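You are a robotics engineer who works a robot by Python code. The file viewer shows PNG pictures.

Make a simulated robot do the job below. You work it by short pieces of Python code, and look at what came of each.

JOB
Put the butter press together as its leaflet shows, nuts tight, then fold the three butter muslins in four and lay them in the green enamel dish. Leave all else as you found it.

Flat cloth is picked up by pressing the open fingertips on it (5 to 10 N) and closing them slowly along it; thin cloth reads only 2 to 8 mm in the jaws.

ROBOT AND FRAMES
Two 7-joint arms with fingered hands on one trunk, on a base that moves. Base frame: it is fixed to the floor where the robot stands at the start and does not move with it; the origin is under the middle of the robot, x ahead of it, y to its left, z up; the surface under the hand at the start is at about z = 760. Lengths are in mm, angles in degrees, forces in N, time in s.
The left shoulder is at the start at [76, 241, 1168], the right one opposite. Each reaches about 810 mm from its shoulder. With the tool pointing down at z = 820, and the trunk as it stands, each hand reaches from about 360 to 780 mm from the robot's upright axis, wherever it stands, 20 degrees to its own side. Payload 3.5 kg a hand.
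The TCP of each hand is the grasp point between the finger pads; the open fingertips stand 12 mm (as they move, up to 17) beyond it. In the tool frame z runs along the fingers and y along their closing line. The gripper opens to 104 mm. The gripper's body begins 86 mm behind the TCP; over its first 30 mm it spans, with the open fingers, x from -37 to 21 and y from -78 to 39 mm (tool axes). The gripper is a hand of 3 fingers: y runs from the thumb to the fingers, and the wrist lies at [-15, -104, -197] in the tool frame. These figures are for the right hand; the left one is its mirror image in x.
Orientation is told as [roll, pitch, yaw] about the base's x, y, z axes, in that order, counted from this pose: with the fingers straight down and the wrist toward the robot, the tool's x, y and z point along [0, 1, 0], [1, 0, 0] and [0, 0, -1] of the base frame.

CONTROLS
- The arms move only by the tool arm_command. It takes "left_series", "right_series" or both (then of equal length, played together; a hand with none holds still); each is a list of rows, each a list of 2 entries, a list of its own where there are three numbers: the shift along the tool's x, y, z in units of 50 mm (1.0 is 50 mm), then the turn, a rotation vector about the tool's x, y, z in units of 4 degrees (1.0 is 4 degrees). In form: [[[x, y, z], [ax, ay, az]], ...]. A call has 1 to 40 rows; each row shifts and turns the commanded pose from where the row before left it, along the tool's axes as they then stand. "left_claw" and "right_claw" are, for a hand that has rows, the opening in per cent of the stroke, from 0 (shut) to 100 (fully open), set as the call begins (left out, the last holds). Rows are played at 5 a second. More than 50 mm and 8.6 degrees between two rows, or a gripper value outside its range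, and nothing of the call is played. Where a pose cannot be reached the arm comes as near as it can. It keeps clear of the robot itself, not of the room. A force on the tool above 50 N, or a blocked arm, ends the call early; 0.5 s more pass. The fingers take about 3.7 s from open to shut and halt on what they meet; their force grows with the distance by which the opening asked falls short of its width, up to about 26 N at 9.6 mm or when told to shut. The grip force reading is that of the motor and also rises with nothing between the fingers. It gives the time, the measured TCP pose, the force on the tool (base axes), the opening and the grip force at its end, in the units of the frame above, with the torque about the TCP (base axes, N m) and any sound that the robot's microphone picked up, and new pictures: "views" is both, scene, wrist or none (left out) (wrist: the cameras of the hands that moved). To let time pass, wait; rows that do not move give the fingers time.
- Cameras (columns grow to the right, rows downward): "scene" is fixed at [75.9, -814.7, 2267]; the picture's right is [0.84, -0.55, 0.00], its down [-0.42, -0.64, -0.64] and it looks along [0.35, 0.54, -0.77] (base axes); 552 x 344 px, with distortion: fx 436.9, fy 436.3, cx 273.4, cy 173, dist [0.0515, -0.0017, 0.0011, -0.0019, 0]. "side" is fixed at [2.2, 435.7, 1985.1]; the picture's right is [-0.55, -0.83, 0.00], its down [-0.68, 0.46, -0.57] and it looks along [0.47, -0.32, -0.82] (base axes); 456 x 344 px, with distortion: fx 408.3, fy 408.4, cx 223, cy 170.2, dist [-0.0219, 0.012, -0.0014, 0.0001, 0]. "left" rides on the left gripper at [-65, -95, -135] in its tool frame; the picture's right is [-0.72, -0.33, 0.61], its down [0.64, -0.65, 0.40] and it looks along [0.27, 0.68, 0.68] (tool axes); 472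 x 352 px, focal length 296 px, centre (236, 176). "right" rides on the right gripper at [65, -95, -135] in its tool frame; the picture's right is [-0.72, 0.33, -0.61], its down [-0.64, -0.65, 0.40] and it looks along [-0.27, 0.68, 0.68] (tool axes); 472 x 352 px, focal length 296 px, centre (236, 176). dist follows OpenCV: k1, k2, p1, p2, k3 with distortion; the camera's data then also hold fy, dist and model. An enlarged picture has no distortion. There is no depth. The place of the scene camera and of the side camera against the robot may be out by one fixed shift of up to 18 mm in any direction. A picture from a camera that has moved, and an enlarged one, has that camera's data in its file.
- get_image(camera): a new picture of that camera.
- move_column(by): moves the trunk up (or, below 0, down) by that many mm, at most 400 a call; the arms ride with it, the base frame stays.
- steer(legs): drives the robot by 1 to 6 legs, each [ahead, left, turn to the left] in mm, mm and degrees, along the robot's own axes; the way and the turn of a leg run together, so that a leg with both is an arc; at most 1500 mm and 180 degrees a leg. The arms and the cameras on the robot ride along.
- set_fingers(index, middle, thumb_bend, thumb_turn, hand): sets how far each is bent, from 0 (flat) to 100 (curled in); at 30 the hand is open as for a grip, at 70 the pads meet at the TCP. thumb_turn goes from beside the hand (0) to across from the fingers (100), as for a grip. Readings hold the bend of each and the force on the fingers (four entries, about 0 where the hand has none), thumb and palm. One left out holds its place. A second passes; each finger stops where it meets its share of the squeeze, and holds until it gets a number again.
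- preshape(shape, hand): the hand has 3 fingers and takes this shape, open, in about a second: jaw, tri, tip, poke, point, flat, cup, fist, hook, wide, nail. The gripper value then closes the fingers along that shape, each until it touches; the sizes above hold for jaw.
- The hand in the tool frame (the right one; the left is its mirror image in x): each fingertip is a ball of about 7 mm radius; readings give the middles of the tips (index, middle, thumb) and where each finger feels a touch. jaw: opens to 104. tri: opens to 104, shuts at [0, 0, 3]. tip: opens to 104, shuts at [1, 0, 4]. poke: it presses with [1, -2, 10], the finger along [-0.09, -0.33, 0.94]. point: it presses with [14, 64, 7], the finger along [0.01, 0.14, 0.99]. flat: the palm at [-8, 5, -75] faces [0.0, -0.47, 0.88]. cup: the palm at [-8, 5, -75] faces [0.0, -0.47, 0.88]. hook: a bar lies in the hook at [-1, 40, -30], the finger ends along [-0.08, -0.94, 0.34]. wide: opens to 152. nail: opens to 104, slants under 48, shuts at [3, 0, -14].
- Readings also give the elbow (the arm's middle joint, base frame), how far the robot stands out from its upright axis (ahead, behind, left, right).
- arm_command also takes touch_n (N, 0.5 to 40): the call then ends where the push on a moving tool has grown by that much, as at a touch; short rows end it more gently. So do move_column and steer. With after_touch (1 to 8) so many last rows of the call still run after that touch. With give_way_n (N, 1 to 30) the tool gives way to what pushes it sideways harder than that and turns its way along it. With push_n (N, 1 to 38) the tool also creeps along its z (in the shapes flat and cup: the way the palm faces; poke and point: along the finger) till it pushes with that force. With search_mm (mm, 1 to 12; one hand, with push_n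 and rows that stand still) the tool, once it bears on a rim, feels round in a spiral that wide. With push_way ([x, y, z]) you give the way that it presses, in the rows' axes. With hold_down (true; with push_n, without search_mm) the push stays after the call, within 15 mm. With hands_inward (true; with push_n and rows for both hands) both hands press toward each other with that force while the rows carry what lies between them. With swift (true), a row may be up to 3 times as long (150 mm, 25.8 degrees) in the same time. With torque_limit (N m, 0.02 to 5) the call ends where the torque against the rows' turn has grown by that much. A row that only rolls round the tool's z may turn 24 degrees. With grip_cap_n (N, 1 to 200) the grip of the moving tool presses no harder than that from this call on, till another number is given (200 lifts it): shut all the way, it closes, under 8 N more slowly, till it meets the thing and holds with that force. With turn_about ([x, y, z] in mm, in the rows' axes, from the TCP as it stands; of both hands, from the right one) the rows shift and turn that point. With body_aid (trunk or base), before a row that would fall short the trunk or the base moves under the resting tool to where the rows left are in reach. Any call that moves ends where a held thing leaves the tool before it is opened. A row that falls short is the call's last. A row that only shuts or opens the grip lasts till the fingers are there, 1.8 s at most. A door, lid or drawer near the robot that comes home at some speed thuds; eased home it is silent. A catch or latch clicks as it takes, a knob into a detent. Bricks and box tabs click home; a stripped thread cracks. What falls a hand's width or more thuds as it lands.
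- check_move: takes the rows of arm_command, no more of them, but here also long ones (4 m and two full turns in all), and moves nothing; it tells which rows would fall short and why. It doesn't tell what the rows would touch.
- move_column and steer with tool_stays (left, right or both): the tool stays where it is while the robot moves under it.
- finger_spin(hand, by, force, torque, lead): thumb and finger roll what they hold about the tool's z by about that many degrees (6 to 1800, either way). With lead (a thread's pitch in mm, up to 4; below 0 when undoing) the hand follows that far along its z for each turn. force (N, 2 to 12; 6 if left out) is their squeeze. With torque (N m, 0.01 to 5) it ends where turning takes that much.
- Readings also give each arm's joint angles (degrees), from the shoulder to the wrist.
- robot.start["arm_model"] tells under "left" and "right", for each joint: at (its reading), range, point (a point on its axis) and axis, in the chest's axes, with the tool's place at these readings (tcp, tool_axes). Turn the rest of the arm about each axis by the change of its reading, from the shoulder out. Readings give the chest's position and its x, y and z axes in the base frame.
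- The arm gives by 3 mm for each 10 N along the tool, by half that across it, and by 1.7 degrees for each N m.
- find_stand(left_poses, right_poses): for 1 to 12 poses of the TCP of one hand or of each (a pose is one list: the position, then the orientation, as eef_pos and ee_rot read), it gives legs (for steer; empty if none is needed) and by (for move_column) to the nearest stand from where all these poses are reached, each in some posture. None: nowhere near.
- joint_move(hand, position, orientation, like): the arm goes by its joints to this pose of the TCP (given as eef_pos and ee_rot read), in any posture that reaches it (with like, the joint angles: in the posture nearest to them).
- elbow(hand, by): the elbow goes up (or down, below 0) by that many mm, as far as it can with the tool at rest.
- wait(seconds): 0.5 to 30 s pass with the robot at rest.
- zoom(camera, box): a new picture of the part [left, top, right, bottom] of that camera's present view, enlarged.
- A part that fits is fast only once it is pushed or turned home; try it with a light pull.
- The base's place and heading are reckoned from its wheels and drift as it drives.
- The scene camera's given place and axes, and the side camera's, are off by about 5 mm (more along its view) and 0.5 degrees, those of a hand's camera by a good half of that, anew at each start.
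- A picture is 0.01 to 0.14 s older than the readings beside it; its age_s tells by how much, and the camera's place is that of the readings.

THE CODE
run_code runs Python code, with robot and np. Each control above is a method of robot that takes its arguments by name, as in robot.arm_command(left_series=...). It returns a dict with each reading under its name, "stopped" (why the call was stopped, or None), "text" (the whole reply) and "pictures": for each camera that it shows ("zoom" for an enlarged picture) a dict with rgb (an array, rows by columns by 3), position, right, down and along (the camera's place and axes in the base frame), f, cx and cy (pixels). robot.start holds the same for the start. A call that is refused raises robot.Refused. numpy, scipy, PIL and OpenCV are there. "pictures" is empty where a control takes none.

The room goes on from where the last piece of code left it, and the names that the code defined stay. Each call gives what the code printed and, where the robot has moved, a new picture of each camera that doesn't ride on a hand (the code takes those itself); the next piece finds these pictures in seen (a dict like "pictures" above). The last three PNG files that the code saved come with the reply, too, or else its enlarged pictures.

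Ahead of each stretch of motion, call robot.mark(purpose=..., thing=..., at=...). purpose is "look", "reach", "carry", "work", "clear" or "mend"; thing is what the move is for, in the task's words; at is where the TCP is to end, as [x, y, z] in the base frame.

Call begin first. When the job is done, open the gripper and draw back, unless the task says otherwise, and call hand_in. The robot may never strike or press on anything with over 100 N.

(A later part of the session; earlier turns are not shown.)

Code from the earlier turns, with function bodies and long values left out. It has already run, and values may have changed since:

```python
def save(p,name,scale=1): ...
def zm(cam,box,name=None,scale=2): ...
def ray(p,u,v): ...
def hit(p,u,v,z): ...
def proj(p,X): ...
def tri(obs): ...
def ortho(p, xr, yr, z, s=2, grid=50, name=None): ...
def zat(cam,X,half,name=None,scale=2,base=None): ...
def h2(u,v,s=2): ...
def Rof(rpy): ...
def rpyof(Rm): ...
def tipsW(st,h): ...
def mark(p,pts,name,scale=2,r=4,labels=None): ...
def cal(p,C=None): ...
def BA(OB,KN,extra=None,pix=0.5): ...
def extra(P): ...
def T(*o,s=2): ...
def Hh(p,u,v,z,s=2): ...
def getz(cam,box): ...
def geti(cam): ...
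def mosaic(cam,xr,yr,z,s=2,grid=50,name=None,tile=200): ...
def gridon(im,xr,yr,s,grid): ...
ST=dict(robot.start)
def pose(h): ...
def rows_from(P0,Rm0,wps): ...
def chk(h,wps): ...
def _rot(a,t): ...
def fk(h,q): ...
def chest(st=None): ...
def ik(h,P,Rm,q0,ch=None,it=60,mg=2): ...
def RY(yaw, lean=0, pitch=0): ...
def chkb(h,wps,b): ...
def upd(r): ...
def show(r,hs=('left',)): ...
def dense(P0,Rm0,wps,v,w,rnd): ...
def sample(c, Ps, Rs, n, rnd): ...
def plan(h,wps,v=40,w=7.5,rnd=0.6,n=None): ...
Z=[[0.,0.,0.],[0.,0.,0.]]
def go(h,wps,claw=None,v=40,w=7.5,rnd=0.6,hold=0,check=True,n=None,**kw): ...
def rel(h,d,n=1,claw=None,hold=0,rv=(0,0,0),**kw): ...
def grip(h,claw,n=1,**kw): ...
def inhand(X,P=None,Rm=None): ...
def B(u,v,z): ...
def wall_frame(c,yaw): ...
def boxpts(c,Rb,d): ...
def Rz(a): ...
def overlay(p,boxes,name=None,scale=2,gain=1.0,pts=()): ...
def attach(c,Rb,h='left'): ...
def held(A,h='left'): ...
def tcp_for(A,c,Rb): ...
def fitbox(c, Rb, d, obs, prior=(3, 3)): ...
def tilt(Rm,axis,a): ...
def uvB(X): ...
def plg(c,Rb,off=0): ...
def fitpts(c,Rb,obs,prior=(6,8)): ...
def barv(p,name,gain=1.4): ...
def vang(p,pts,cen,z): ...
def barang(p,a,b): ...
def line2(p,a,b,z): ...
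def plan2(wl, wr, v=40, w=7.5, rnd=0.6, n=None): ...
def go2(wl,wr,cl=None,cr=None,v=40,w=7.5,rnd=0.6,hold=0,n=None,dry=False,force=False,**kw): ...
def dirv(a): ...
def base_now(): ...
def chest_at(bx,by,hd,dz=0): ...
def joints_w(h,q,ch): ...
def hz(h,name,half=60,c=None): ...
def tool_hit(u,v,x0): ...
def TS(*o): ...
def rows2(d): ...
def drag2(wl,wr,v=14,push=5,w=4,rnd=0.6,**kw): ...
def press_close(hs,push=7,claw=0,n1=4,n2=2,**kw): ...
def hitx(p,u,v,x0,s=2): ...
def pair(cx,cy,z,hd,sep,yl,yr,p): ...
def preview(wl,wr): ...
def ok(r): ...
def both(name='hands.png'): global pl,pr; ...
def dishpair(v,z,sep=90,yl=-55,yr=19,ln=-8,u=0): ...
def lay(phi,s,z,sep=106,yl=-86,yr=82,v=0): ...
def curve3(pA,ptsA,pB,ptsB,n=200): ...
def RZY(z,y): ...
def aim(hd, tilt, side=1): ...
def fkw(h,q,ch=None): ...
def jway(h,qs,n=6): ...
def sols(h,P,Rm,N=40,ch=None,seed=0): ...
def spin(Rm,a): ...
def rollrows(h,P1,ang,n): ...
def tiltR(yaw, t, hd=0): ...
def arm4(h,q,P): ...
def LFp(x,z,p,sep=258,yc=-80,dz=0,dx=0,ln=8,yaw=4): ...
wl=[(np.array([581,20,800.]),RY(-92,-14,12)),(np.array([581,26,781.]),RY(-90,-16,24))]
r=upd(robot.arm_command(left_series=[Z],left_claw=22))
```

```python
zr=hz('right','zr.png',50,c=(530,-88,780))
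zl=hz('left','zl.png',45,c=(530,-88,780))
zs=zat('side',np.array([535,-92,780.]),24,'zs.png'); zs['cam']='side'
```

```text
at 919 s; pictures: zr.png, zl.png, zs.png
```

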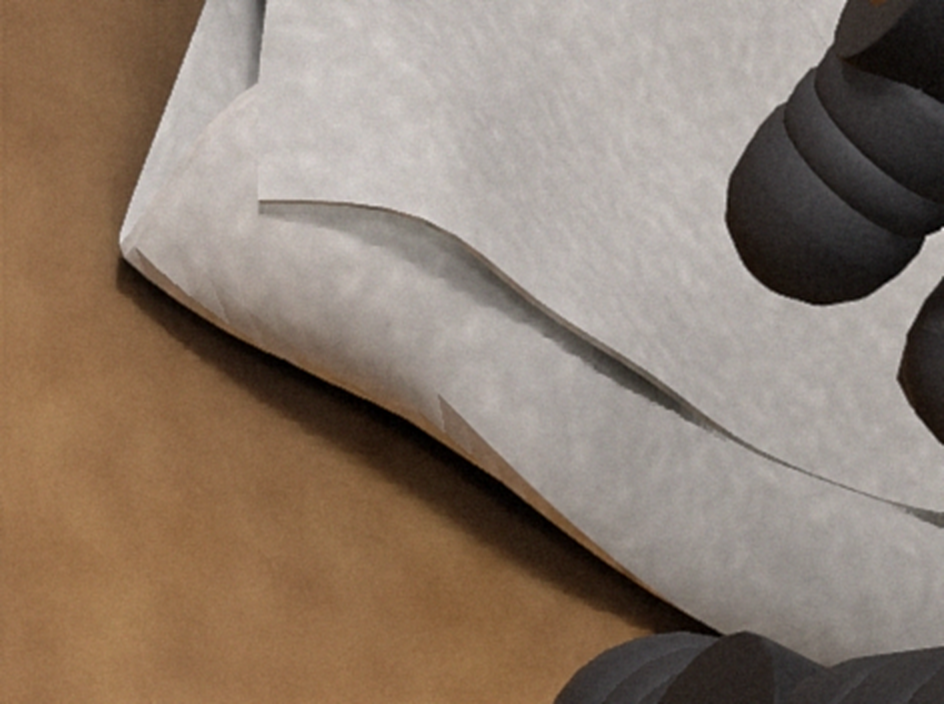

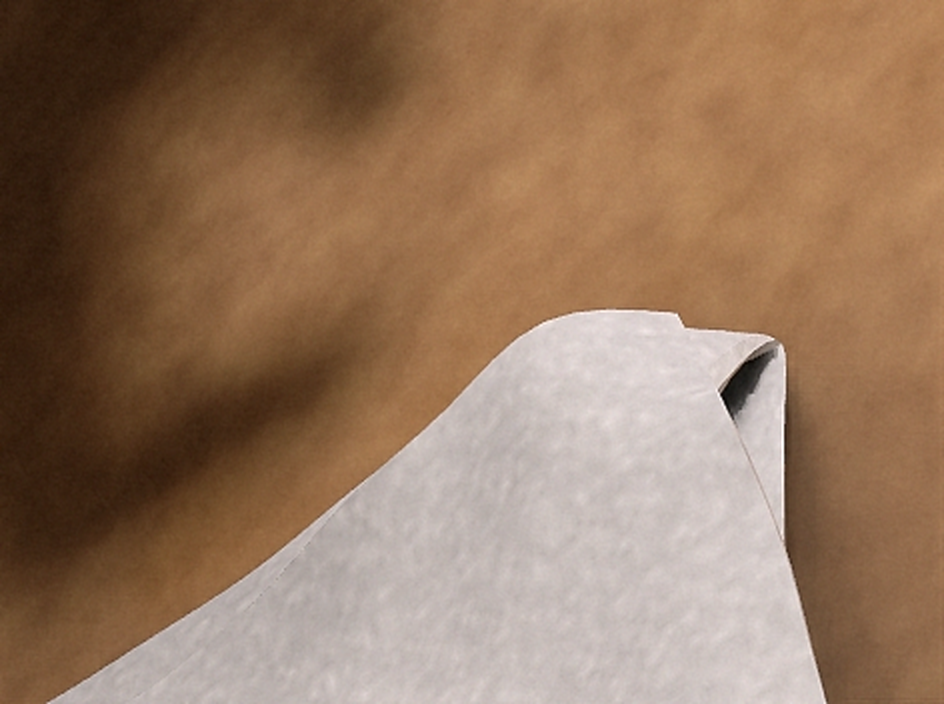

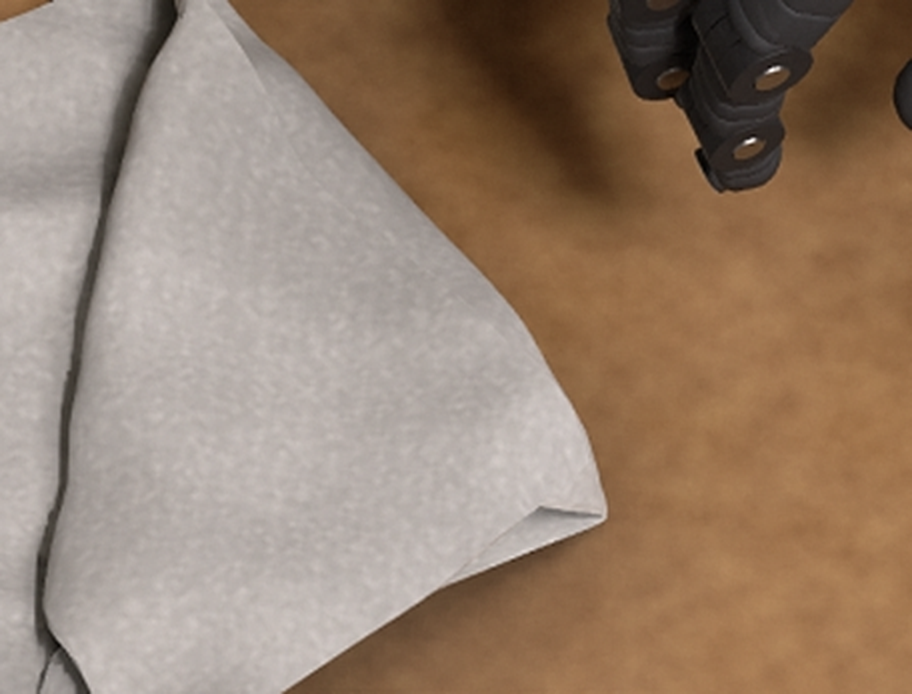

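```python
print(TS((zr,259,201),(zl,678,314)))
curve3(zr,[(320,201),(380,209),(430,222),(470,247),(530,298),(600,348),(680,400)],zl,[(678,314),(640,310),(590,310),(550,320),(520,335),(490,365),(450,408),(400,450),(340,500),(300,550),(240,608)])
print('shadow',[Hh(zr,*uv,z).round(0).tolist() for uv in [(400,255),(480,295),(560,340)] for z in (772,776)])
print('nose',[Hh(zr,*uv,765).round(0).tolist() for uv in [(122,250),(250,340),(420,425),(600,560)]])
```

```text
(array([508.3, -80.1, 776.5]), array([1., 1.]))
(320, 201) -> [611. 310.] [512.7 -80.8 780.8] 0.1
(380, 209) -> [562. 317.] [517.2 -81.  783.4] 0.0
(430, 222) -> [521. 334.] [521.6 -80.8 784.5] 0.0
(470, 247) -> [489. 366.] [526.4 -80.4 783.6] 0.0
(530, 298) -> [437. 419.] [534.8 -80.2 781.2] 0.0
(600, 348) -> [377. 469.] [544.  -80.3 779.5] 0.0
(680, 400) -> [307. 541.] [555.6 -79.  776.9] 0.0
shadow [[527.0, -74.0, 772.0], [524.0, -78.0, 776.0], [536.0, -74.0, 772.0], [533.0, -78.0, 776.0], [545.0, -74.0, 772.0], [542.0, -78.0, 776.0]]
nose [[503.0, -81.0, 765.0], [517.0, -84.0, 765.0], [535.0, -85.0, 765.0], [556.0, -90.0, 765.0]]
at 919 s; pictures: none, as the robot has not moved
```

```python
Rs=RY(76,0,15); Ps=np.array([524,-72,786.])
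tips=np.array(ST['right_fingertips']); print((Ps+tips@Rs.T).round(1))
preview(None,[(Ps+[-2,-16,2],Rs),(Ps,Rs),(np.array([560,-35,830.]),RY(72,3,10)),(np.array([600,20,825.]),RY(70,8,5)),(np.array([615,55,788.]),RY(72,12,-5))])
preview(None,[(np.array([615,55,788.]),RY(80,15,-10))])
```

```text
[[522.3 -50.  786.7]
 [539.6 -55.3 787.9]
 [519.5 -91.3 777.9]]
right [522. -88. 788.] [  35.   10.  -39.   93. -136.   57.  156.] 0.1 0.0 [[332.0, -457.0, 901.0], [500.0, -239.0, 952.0]]
right [524. -72. 786.] [  36.    7.  -40.   89. -137.   56.  156.] 0.0 0.0 [[335.0, -443.0, 903.0], [502.0, -223.0, 950.0]]
right [560. -35. 830.] [  47.   -1.  -41.   81. -146.   64.  164.] 0.0 0.0 [[368.0, -389.0, 936.0], [523.0, -167.0, 1007.0]]
right [600.  20. 825.] [  59.  -13.  -43.   54. -152.   57.  163.] 0.0 0.0 [[385.0, -317.0, 993.0], [548.0, -90.0, 1013.0]]
right [615.  55. 788.] [  78.  -21.  -88.   25. -114.   39.  170.] 17.8 4.1 [[393.0, -268.0, 1065.0], [545.0, -46.0, 990.0]]
right [615.  55. 788.] [  77.  -21.  -80.   25. -123.   43.  162.] 28.4 5.2 [[392.0, -269.0, 1062.0], [548.0, -47.0, 994.0]]
at 919 s; pictures: none, as the robot has not moved
```

```python
tipsL=np.array(ST['left_fingertips'])
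Rs=RY(-95,0,-14); Ps=np.array([519,-72,787.]); print((Ps+tipsL@Rs.T).round(1))
preview([(Ps+[0,-16,2],Rs),(Ps,Rs),(np.array([560,-35,830.]),RY(-98,-8,-5)),(np.array([600,20,825.]),RY(-100,-16,4)),(np.array([615,55,788.]),RY(-100,-24,12))],None)
print(chest()[0], ST.get('stands out'),[k for k in ST])
```

```text
[[511.2 -91.7 778.2]
 [528.4 -93.  778.7]
 [520.5 -51.1 790.4]]
left [519. -88. 789.] [  87.   16. -101.   73.  103.  -59.  -58.] 0.0 0.0 [[332.0, 132.0, 1091.0], [539.0, -36.0, 1006.0]]
left [519. -72. 787.] [  86.   18. -101.   73.  103.  -60.  -60.] 0.0 0.0 [[327.0, 141.0, 1091.0], [539.0, -20.0, 1004.0]]
left [560. -35. 830.] [ 86.  24. -92.  68. 111. -61. -80.] 0.0 0.0 [[311.0, 170.0, 1095.0], [559.0, 53.0, 1036.0]]
left [600.  20. 825.] [  81.   23.  -83.   46.  122.  -70. -109.] 0.2 0.0 [[311.0, 160.0, 1074.0], [583.0, 143.0, 1011.0]]
left [615.  55. 788.] [  78.    8.  -76.    4.  130.  -84. -142.] 12.9 0.5 [[336.0, 91.0, 1058.0], [572.0, 200.0, 954.0]]
[ 102.3 -230.7 1165.3] [590.0, 240.0, 530.0, 380.0] ['stopped', 'text', 't', 'left_eef_pos', 'left_ee_rot', 'left_ft_force', 'left_ft_torque', 'left_finger_gap', 'left_finger_force', 'left_shape', 'left_bend', 'left_finger forces', 'left_fingertips', 'left_joint angles', 'left_elbow', 'right_eef_pos', 'right_ee_rot', 'right_ft_force', 'right_ft_torque', 'right_finger_gap', 'right_finger_force', 'right_shape', 'right_bend', 'right_finger forces', 'right_fingertips', 'right_joint angles', 'right_elbow', 'trunk travel left (down, up)', 'robot x, y, heading', 'stands out', 'chest position', 'chest axes', 'pictures', 'arm_model', "left joints allow a turn about the tool's z of", 'left_mean force', 'left_touch', 'right_mean force', 'stopped in row 6 (left hand)', 'stopped in row 9 (left hand)', 'stopped in row 7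 (left hand)', 'stopped in row 5 (left hand)', 'stopped in row 10 (left hand)', 'stopped in row 14 (left hand)', 'stopped in row 13 (left hand)', 'fingers rolled', 'strokes', "right joints allow a turn about the tool's z of", 'right_touch', 'right_still pressing with', 'stopped in row 12 (left hand)', 'left_still pressing with', 'stopped in row 5 (right hand)']
at 919 s; pictures: none, as the robot has not moved
```

```python
preview([(np.array([600,20,825.]),RY(-100,-16,0)),(np.array([612,52,788.]),RY(-100,-24,4))],None)
wl=[(np.array([520,20,850.]),RY(-82,-2,-6)),(np.array([519,-88,812.]),RY(-95,0,-14))]
wr=[(np.array([590,-150,838.]),RY(82,0,10)),(np.array([635,-150,835.]),RY(86,5,6))]
preview(None,wr)
robot.mark(purpose='reach',thing='grey butter muslin',at=[519,-72,787])
ok(go2(wl,wr,cl=26,cr=40,v=35,hold=1))
both()
zl=hz('left','zl.png',70,c=(520,-85,785))
zr=hz('right','zr.png',70,c=(520,-85,790))
```

```text
left [600.  20. 825.] [  82.   24.  -86.   51.  120.  -66. -104.] 0.0 0.0 [[309.0, 167.0, 1081.0], [579.0, 130.0, 1019.0]]
left [612.  52. 788.] [  76.   22.  -80.   37.  125.  -67. -125.] 0.0 0.0 [[304.0, 156.0, 1052.0], [570.0, 179.0, 967.0]]
right [ 590. -150.  838.] [  48.   17.  -36.   85. -119.   69.  146.] 0.0 0.0 [[393.0, -479.0, 949.0], [586.0, -288.0, 1014.0]]
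right [ 635. -150.  835.] [  56.   13.  -38.   72. -118.   69.  135.] 0.1 0.0 [[417.0, -456.0, 975.0], [625.0, -274.0, 1021.0]]
t 921.3 stopped: None
left pos [519.0, -87.6, 810.7] rot [-0.1, 14.3, -94.8] F [0.0, 0.7, 0.5] T [-0.08, 0.01, 0.02] gap 29.0 gf 0.0 tips [[-6.1, 20.6, 3.8], [11.1, 20.5, 3.4], [0.0, -20.9, 2.9]] ff [0.0, 0.1, 0.0, 0.0, 0.0, 0.0] q [89.2, 17.1, -100.2, 75.2, 103.1, -61.0, -56.1]
right pos [635.5, -150.6, 835.5] rot [-5.0, -5.9, 86.5] F [0.1, -0.8, 0.0] T [0.09, 0.02, 0.02] gap 41.6 gf 0.0 tips [[6.0, 26.6, 4.1], [-10.6, 28.1, 2.8], [0.4, -28.8, 3.2]] ff [0.1, 0.0, 0.0, 0.0, 0.1, 0.0] q [55.8, 12.7, -36.6, 71.9, -119.2, 70.1, 134.7]
left joints allow a turn about the tool's z of: [60.0, -180.0] | right joints allow a turn about the tool's z of: [40.0, -40.0]
elbows [333.0, 137.0, 1103.0] [416.0, -453.0, 972.0]
at 921 s; pictures: scene, side, hands.png, zl.png, zr.png
```

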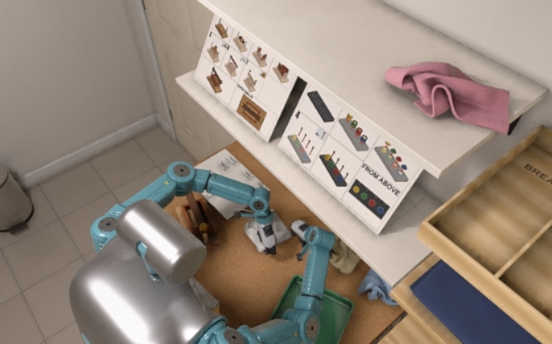

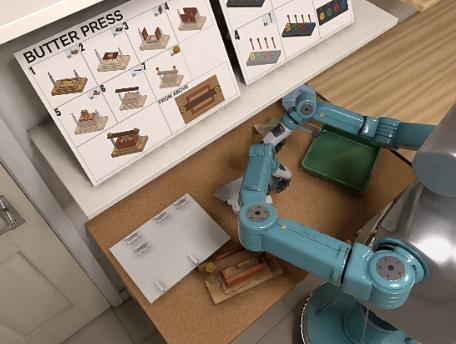

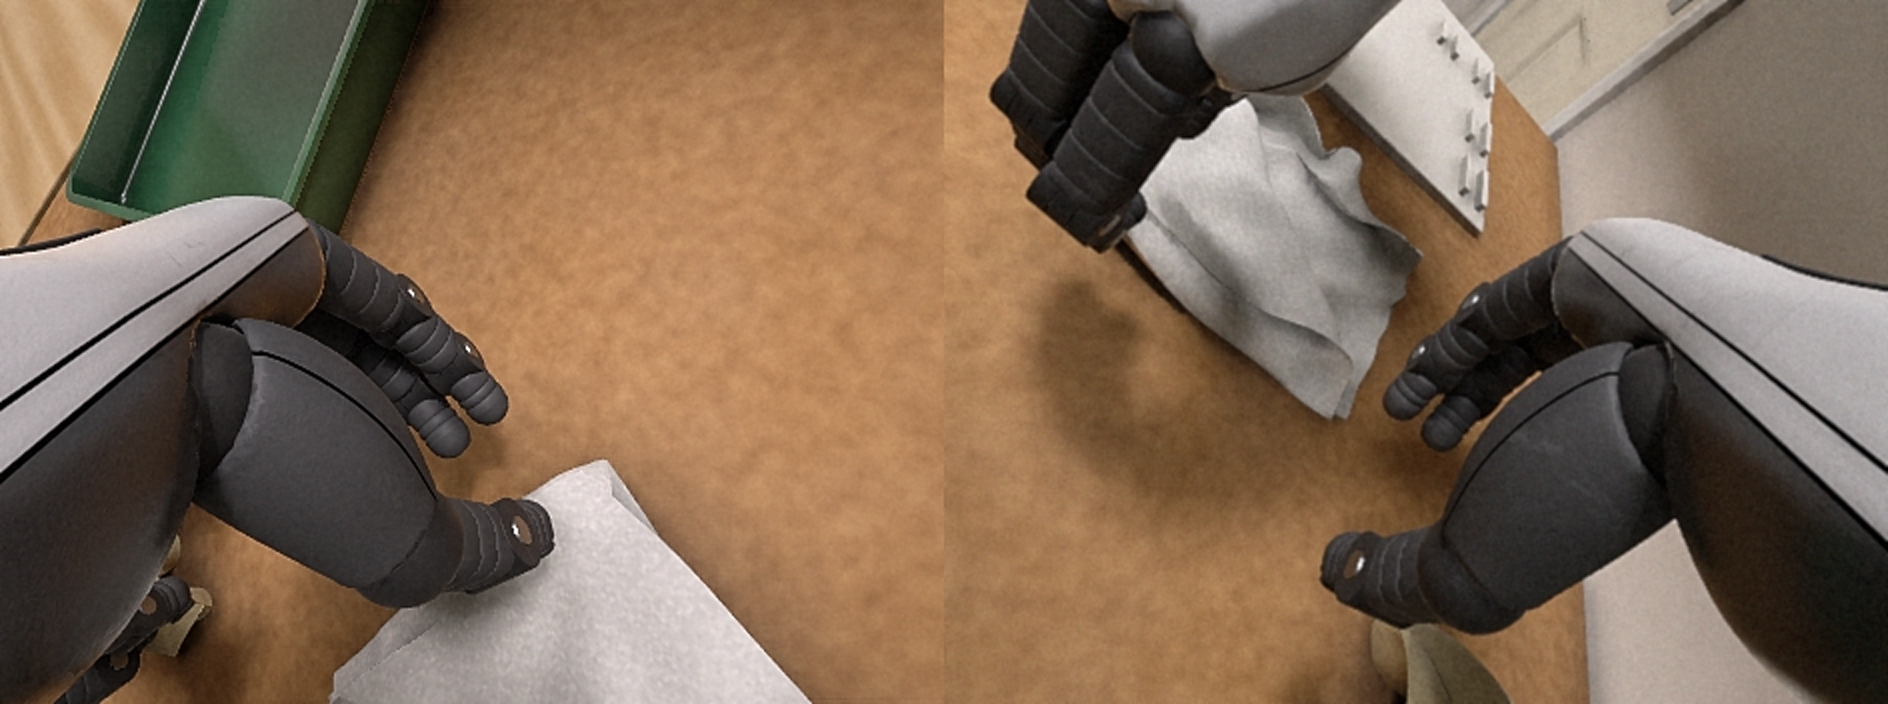

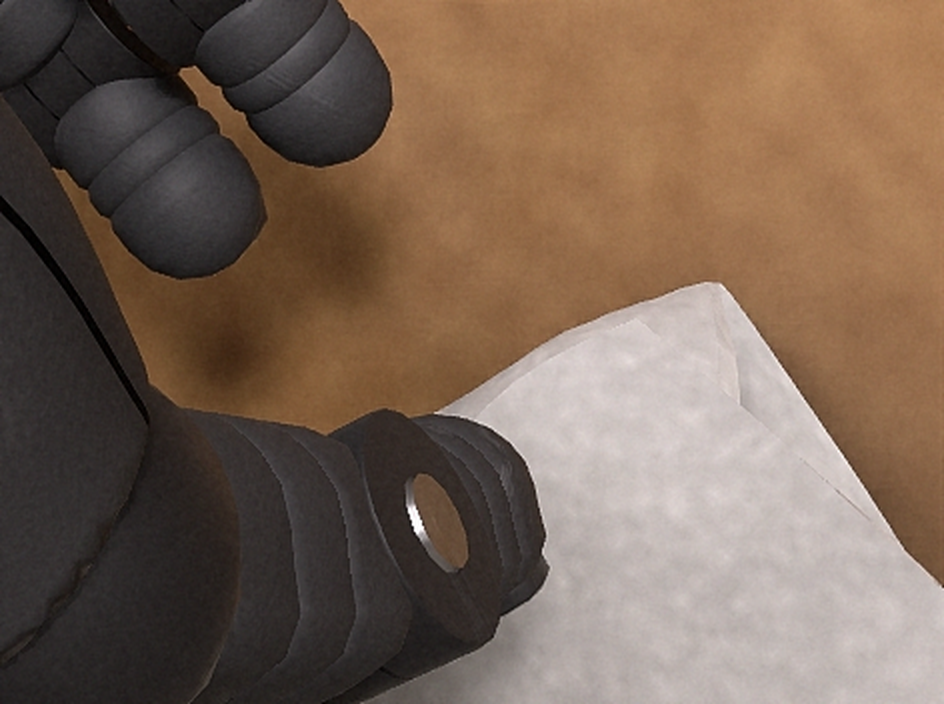

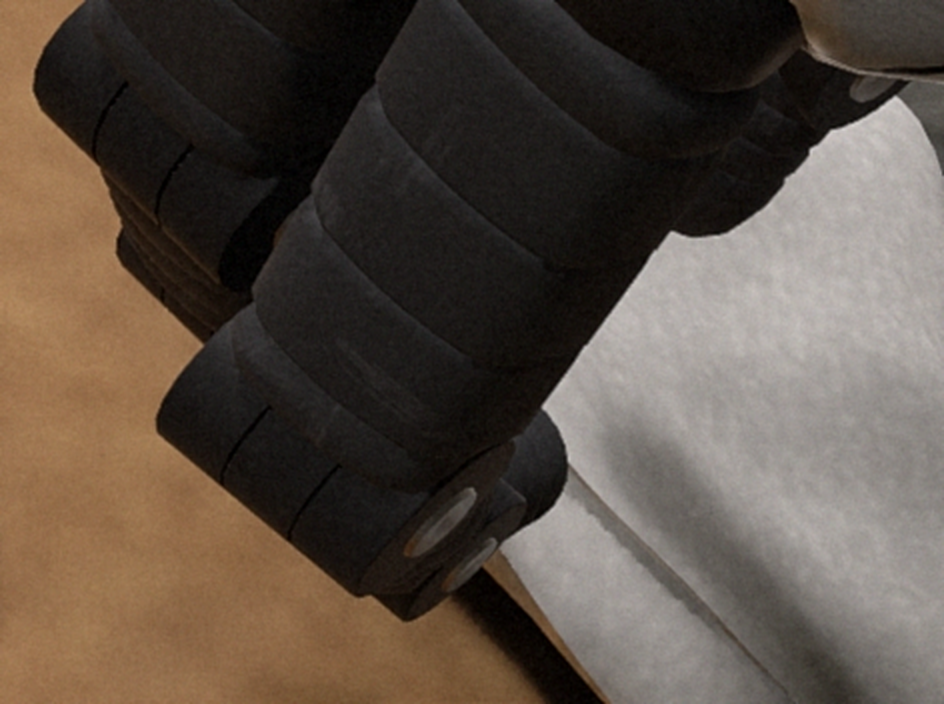

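```python
print(Hh(zl,640,320,776.5).round(1))
Rs=RY(-95,0,-14)
ok(go('left',[(np.array([520,-80,787.]),Rs),(np.array([520,-71,786.5]),Rs)],v=12,rnd=0.3))
r=upd(robot.arm_command(left_series=[Z]*6,left_claw=0)); show(r,('left',))
zl=hz('left','zl.png',70)
zr=hz('right','zr.png',70,c=(520,-75,785))
```

```text
[507.1 -79.  776.5]
t 922.8 stopped: None
left pos [520.1, -71.4, 786.7] rot [0.0, 14.1, -95.2] F [-0.6, 0.1, 0.6] T [0.03, -0.08, 0.02] gap 29.0 gf 0.0 tips [[-6.1, 20.6, 3.8], [11.1, 20.5, 3.4], [0.0, -20.9, 2.9]] ff [0.1, 0.0, 0.1, 0.0, 0.1, 0.0] q [86.9, 17.8, -101.5, 72.3, 103.9, -59.3, -60.8]
left joints allow a turn about the tool's z of: [50.0, -190.0]
t 925.9 stopped: None
left pos [520.4, -71.3, 787.0] rot [0.0, 14.2, -95.2] F [-0.3, 0.4, 0.5] T [0.01, -0.05, 0.0] gap 0.0 gf 26.5 tips [[-6.4, 5.2, 5.6], [12.5, -1.2, 3.7], [-0.3, -4.7, 2.4]] ff [0.1, 0.0, 0.1, 0.1, 0.1, 0.0] q [87.0, 17.8, -101.4, 72.3, 103.9, -59.4, -60.9]
left_mean force: [-0.4, 0.15, 0.83] | right_mean force: [-0.24, -0.74, -0.18] | left joints allow a turn about the tool's z of: [50.0, -190.0]
at 926 s; pictures: scene, side, zl.png, zr.png
```

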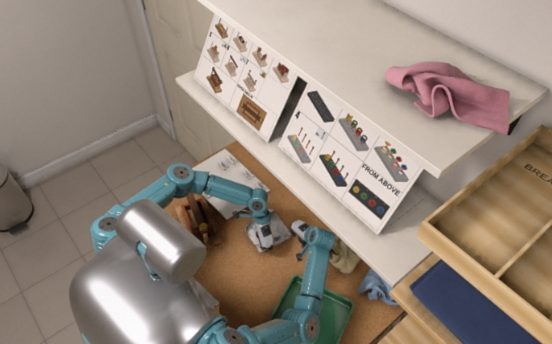

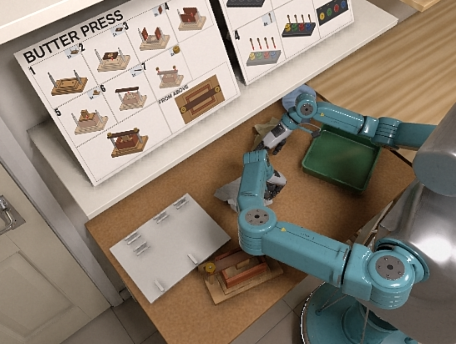

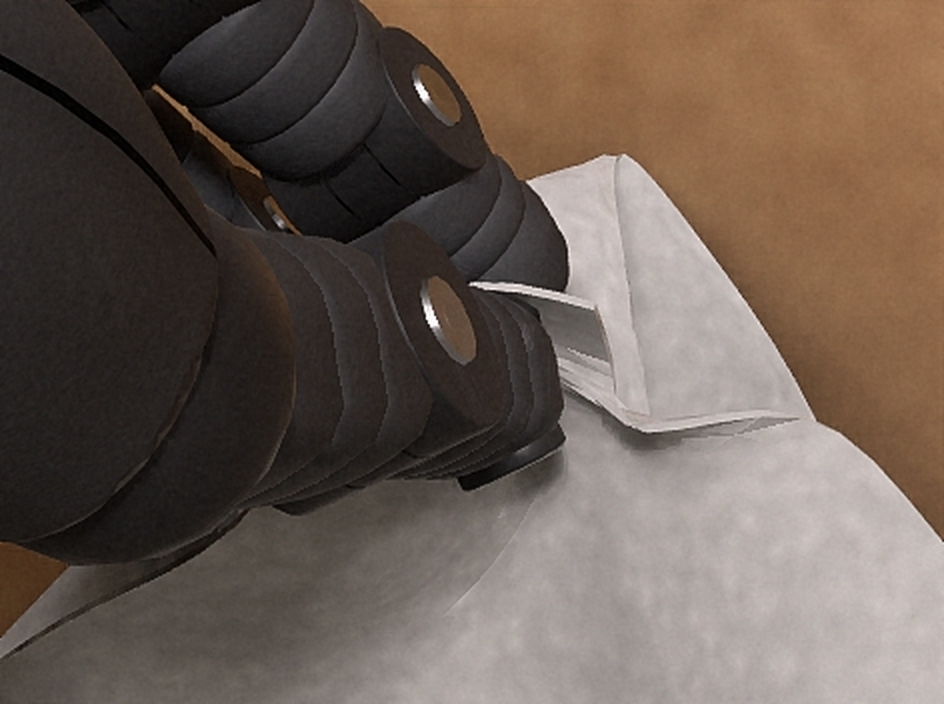

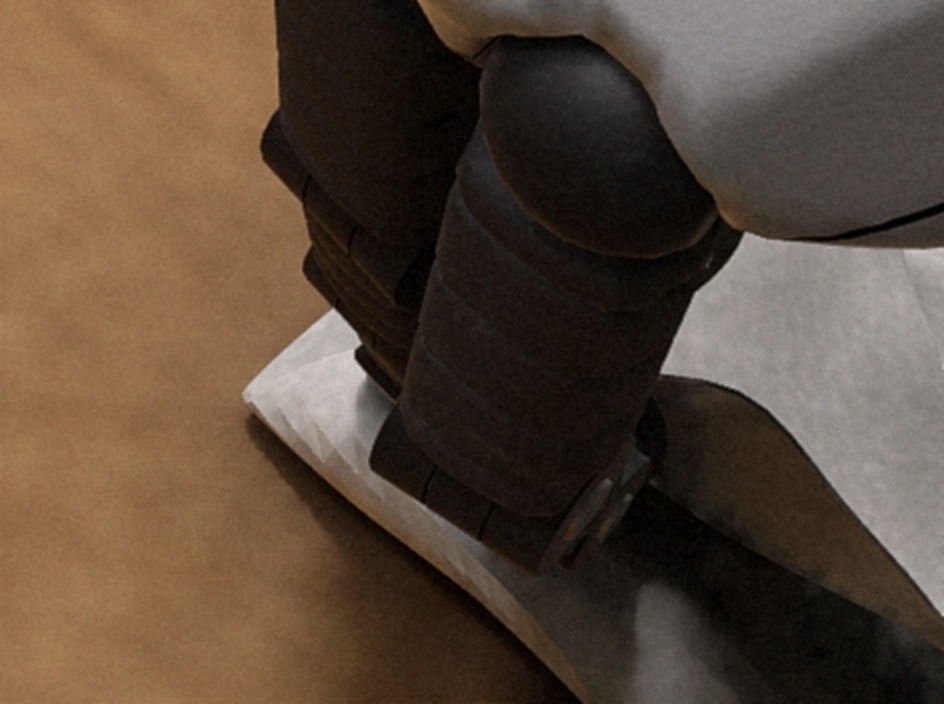

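```python
wl=[(np.array([533,-48,820.]),RY(-98,-4,-10)),(np.array([566,-4,836.]),RY(-104,-12,-4)),(np.array([602,36,812.]),RY(-108,-20,0))]
preview(wl+[(np.array([615,50,792.]),RY(-108,-24,2))],None)
robot.mark(purpose='work',thing='grey butter muslin',at=[615,50,792])
ok(go('left',wl,v=22,hold=1))
both()
zr=hz('right','zr.png',110,c=(570,-10,790))
mosaic('scene',(460,700),(-160,100),780,s=3,name='m1.png')
```

```text
left [533. -48. 820.] [ 88.  24. -97.  75. 107. -60. -69.] 0.1 0.0 [[315.0, 167.0, 1103.0], [543.0, 20.0, 1033.0]]
left [566.  -4. 836.] [ 86.  27. -90.  66. 115. -65. -93.] 0.0 0.0 [[303.0, 182.0, 1095.0], [561.0, 90.0, 1039.0]]
left [602.  36. 812.] [  81.   22.  -84.   42.  122.  -71. -120.] 0.1 0.0 [[312.0, 157.0, 1072.0], [584.0, 152.0, 1002.0]]
left [615.  50. 792.] [  79.   14.  -80.   22.  125.  -76. -136.] 0.1 0.0 [[327.0, 119.0, 1061.0], [588.0, 176.0, 975.0]]
t 928.2 stopped: None
left pos [601.4, 36.2, 811.3] rot [20.2, -0.2, -108.0] F [-1.3, 0.5, 0.9] T [0.04, -0.16, 0.14] gap 0.0 gf 25.9 tips [[-6.4, 3.4, 4.4], [9.9, -1.3, 4.2], [-0.3, -4.7, 2.4]] ff [0.0, 0.0, 0.0, 0.0, 0.0, 0.1] q [79.6, 21.8, -80.7, 42.2, 119.2, -72.1, -119.9]
left joints allow a turn about the tool's z of: [20.0, -60.0]
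at 928 s; pictures: scene, side, hands.png, zr.png, m1.png
```

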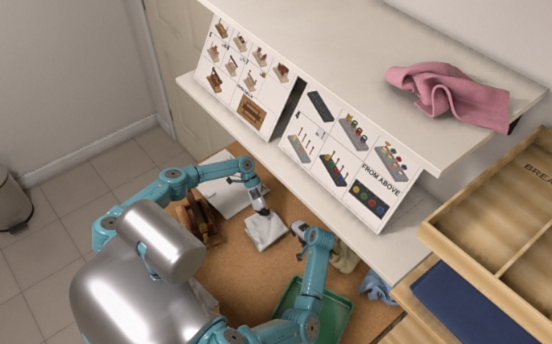

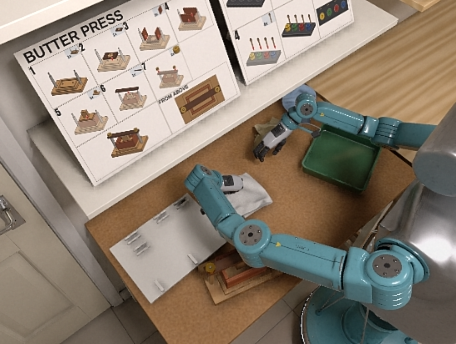

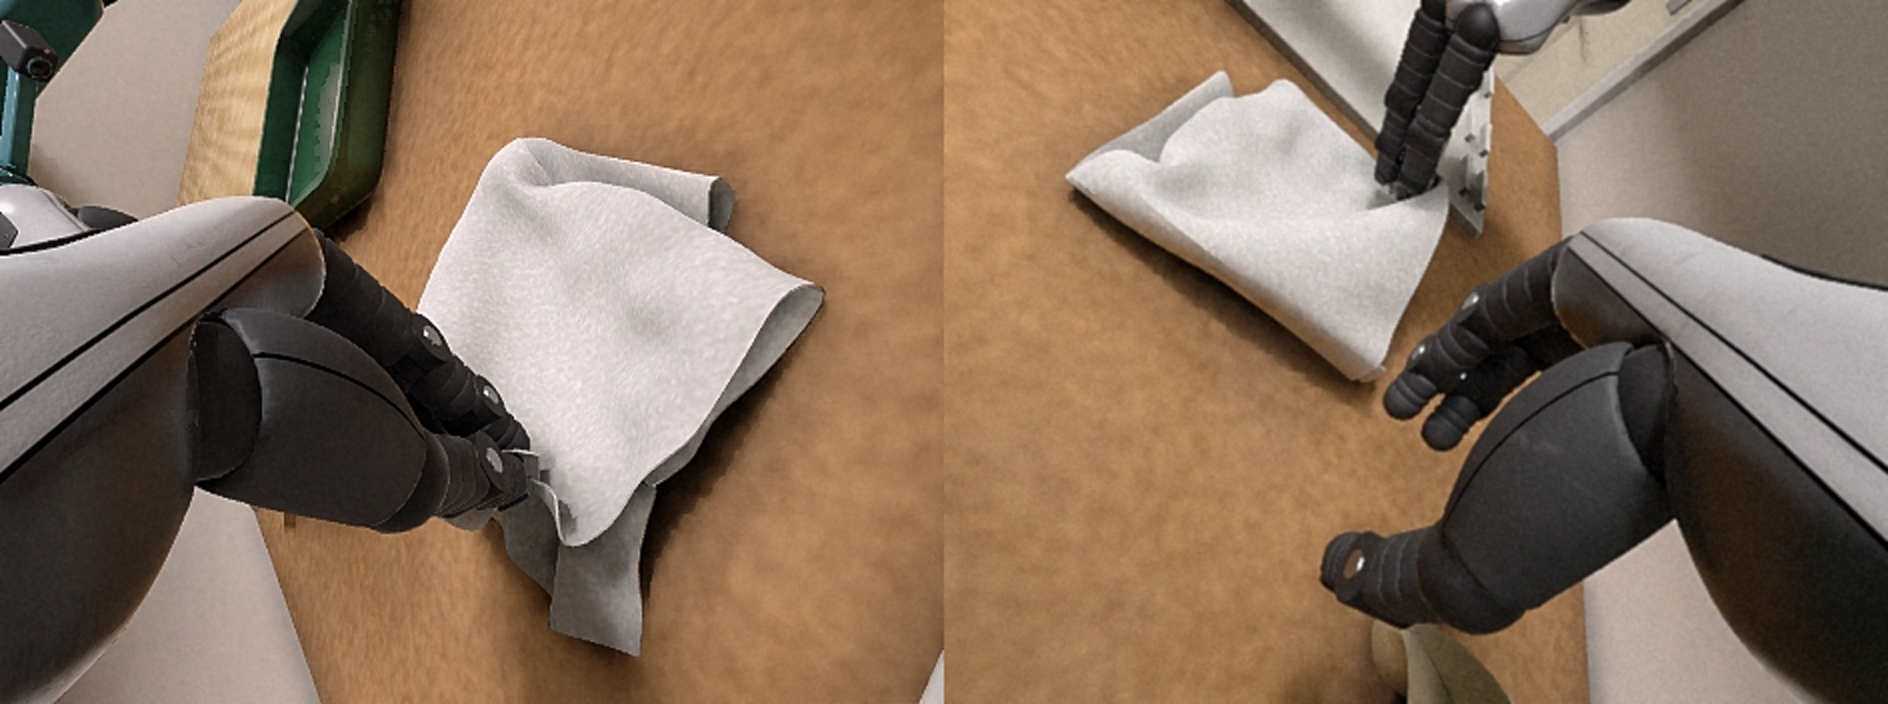

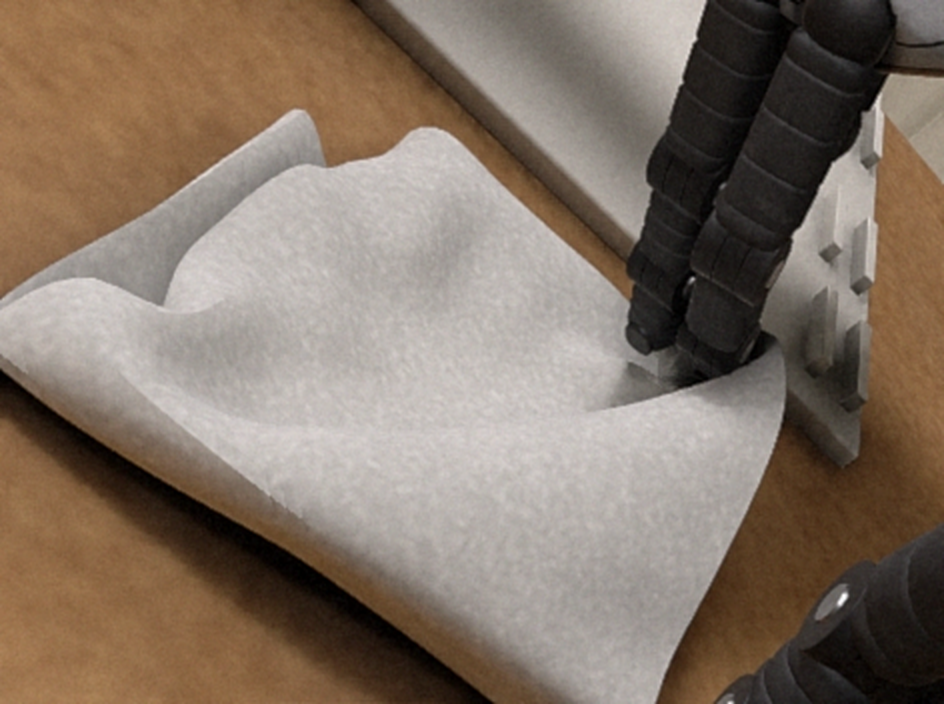

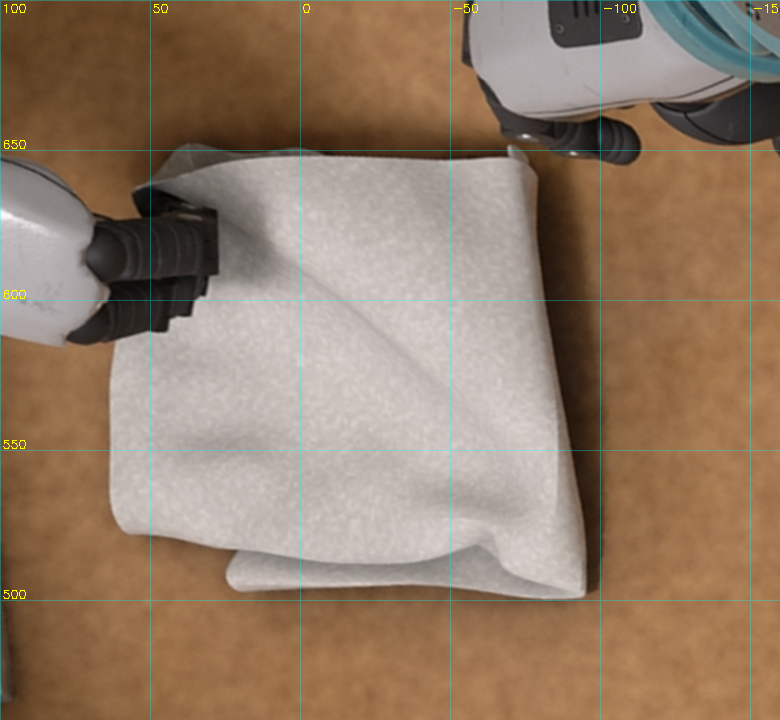

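```python
wl=[(np.array([608,26,800.]),RY(-112,-20,2)),(np.array([616,24,786.]),RY(-116,-22,4))]
preview(wl,None)
ok(go('left',wl,v=10,touch_n=5))
robot.mark(purpose='clear',thing='grey butter muslin',at=[575,20,840])
r=upd(robot.arm_command(left_series=[Z],left_claw=22)); show(r,('left',))
ok(go('left',[(np.array([610,36,812.]),RY(-112,-20,2)),(np.array([555,-10,850.]),RY(-96,-8,0))],claw=40,v=25,hold=1))
both()
zr=hz('right','zr.png',110,c=(570,-10,790))
mosaic('scene',(460,700),(-160,100),778,s=3,name='m1.png')
```

```text
left [608.  26. 800.] [  80.    9.  -80.   18.  121.  -81. -134.] 0.1 0.0 [[338.0, 96.0, 1068.0], [601.0, 149.0, 987.0]]
left [616.  24. 786.] [  78.   12.  -80.   24.  123.  -81. -137.] 20.9 1.1 [[330.0, 111.0, 1059.0], [594.0, 148.0, 973.0]]
CHECK: left hand would fall short: row 4, 5 (row 4: the arm is stretched; short by 8.0 mm and 3.0 degrees; the last pose is in reach with the trunk moved by -150.0 mm; with body_aid the robot looks for a place from which the rows are in reach)
Traceback (most recent call last):
  File "code346", line 3, in <module>
    ok(go('left',wl,v=10,touch_n=5))
    ~~^^^^^^^^^^^^^^^^^^^^^^^^^^^^^^
  File "code154", line 2, in ok
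    if r is None or r['stopped']: raise RuntimeError('halt: '+str(None if r is None else r['stopped']))
                                  ^^^^^^^^^^^^^^^^^^^^^^^^^^^^^^^^^^^^^^^^^^^^^^^^^^^^^^^^^^^^^^^^^^^^^
RuntimeError: halt: None
at 928 s; pictures: scene, side
```

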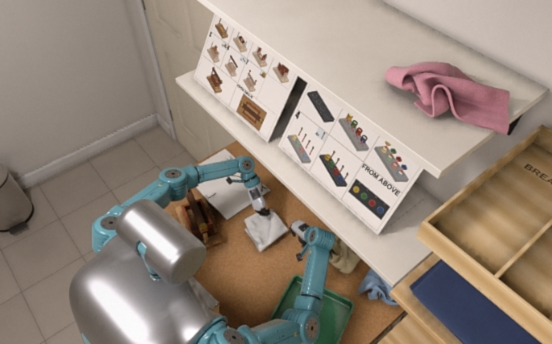

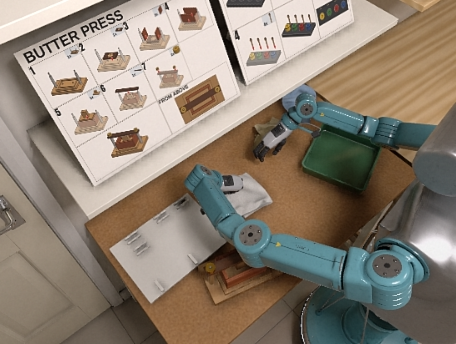

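```python
wl=[(np.array([608,26,800.]),RY(-107,-22,0)),(np.array([615,24,786.]),RY(-106,-25,0))]
preview(wl,None)
ok(go('left',wl,v=10,touch_n=5))
robot.mark(purpose='clear',thing='grey butter muslin',at=[555,-10,850])
r=upd(robot.arm_command(left_series=[Z],left_claw=22)); show(r,('left',))
ok(go('left',[(np.array([606,34,812.]),RY(-104,-22,0)),(np.array([555,-10,850.]),RY(-96,-8,0))],claw=40,v=25,hold=1))
both()
zr=hz('right','zr.png',110,c=(570,-10,790))
mosaic('scene',(460,700),(-160,100),778,s=3,name='m1.png')
```

```text
left [608.  26. 800.] [  78.   21.  -80.   42.  119.  -69. -121.] 0.0 0.0 [[311.0, 152.0, 1060.0], [581.0, 143.0, 988.0]]
left [615.  24. 786.] [  76.   20.  -79.   41.  119.  -65. -124.] 0.0 0.0 [[308.0, 148.0, 1051.0], [577.0, 144.0, 971.0]]
t 930.2 stopped: None
left pos [614.8, 24.1, 785.9] rot [24.9, -0.1, -105.9] F [-1.0, 0.5, 0.7] T [-0.01, -0.08, 0.08] gap 0.0 gf 25.7 tips [[-6.4, 3.4, 4.4], [9.9, -1.3, 4.2], [-0.3, -4.7, 2.4]] ff [0.1, 0.0, 0.1, 0.0, 0.0, 0.1] q [75.7, 20.4, -78.6, 40.9, 118.5, -65.6, -123.5]
left joints allow a turn about the tool's z of: [20.0, -100.0]
t 931.3 stopped: None
left pos [614.8, 24.3, 786.0] rot [24.9, -0.1, -105.9] F [-0.8, 0.5, 0.6] T [0.0, -0.09, 0.07] gap 22.7 gf 0.0 tips [[-5.7, 18.8, 4.1], [11.5, 19.7, 4.3], [0.3, -20.0, 3.0]] ff [0.1, 0.0, 0.1, 0.1, 0.0, 0.1] q [75.7, 20.4, -78.5, 41.0, 118.5, -65.6, -123.5]
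left_mean force: [-0.85, 0.48, 0.71] | right_mean force: [-0.16, -0.76, -0.34] | left joints allow a turn about the tool's z of: [20.0, -100.0]
t 933.1 stopped: None
left pos [555.4, -10.3, 849.5] rot [8.3, 0.2, -96.0] F [0.0, 0.6, -0.1] T [-0.07, -0.01, 0.01] gap 39.8 gf 0.0 tips [[-6.3, 28.1, 3.9], [11.5, 26.3, 4.2], [-0.1, -28.7, 3.2]] ff [0.0, 0.0, 0.0, 0.0, 0.0, 0.0] q [85.4, 29.7, -88.4, 69.6, 115.9, -63.8, -83.3]
left joints allow a turn about the tool's z of: [100.0, -40.0]
at 933 s; pictures: scene, side, hands.png, zr.png, m1.png
```

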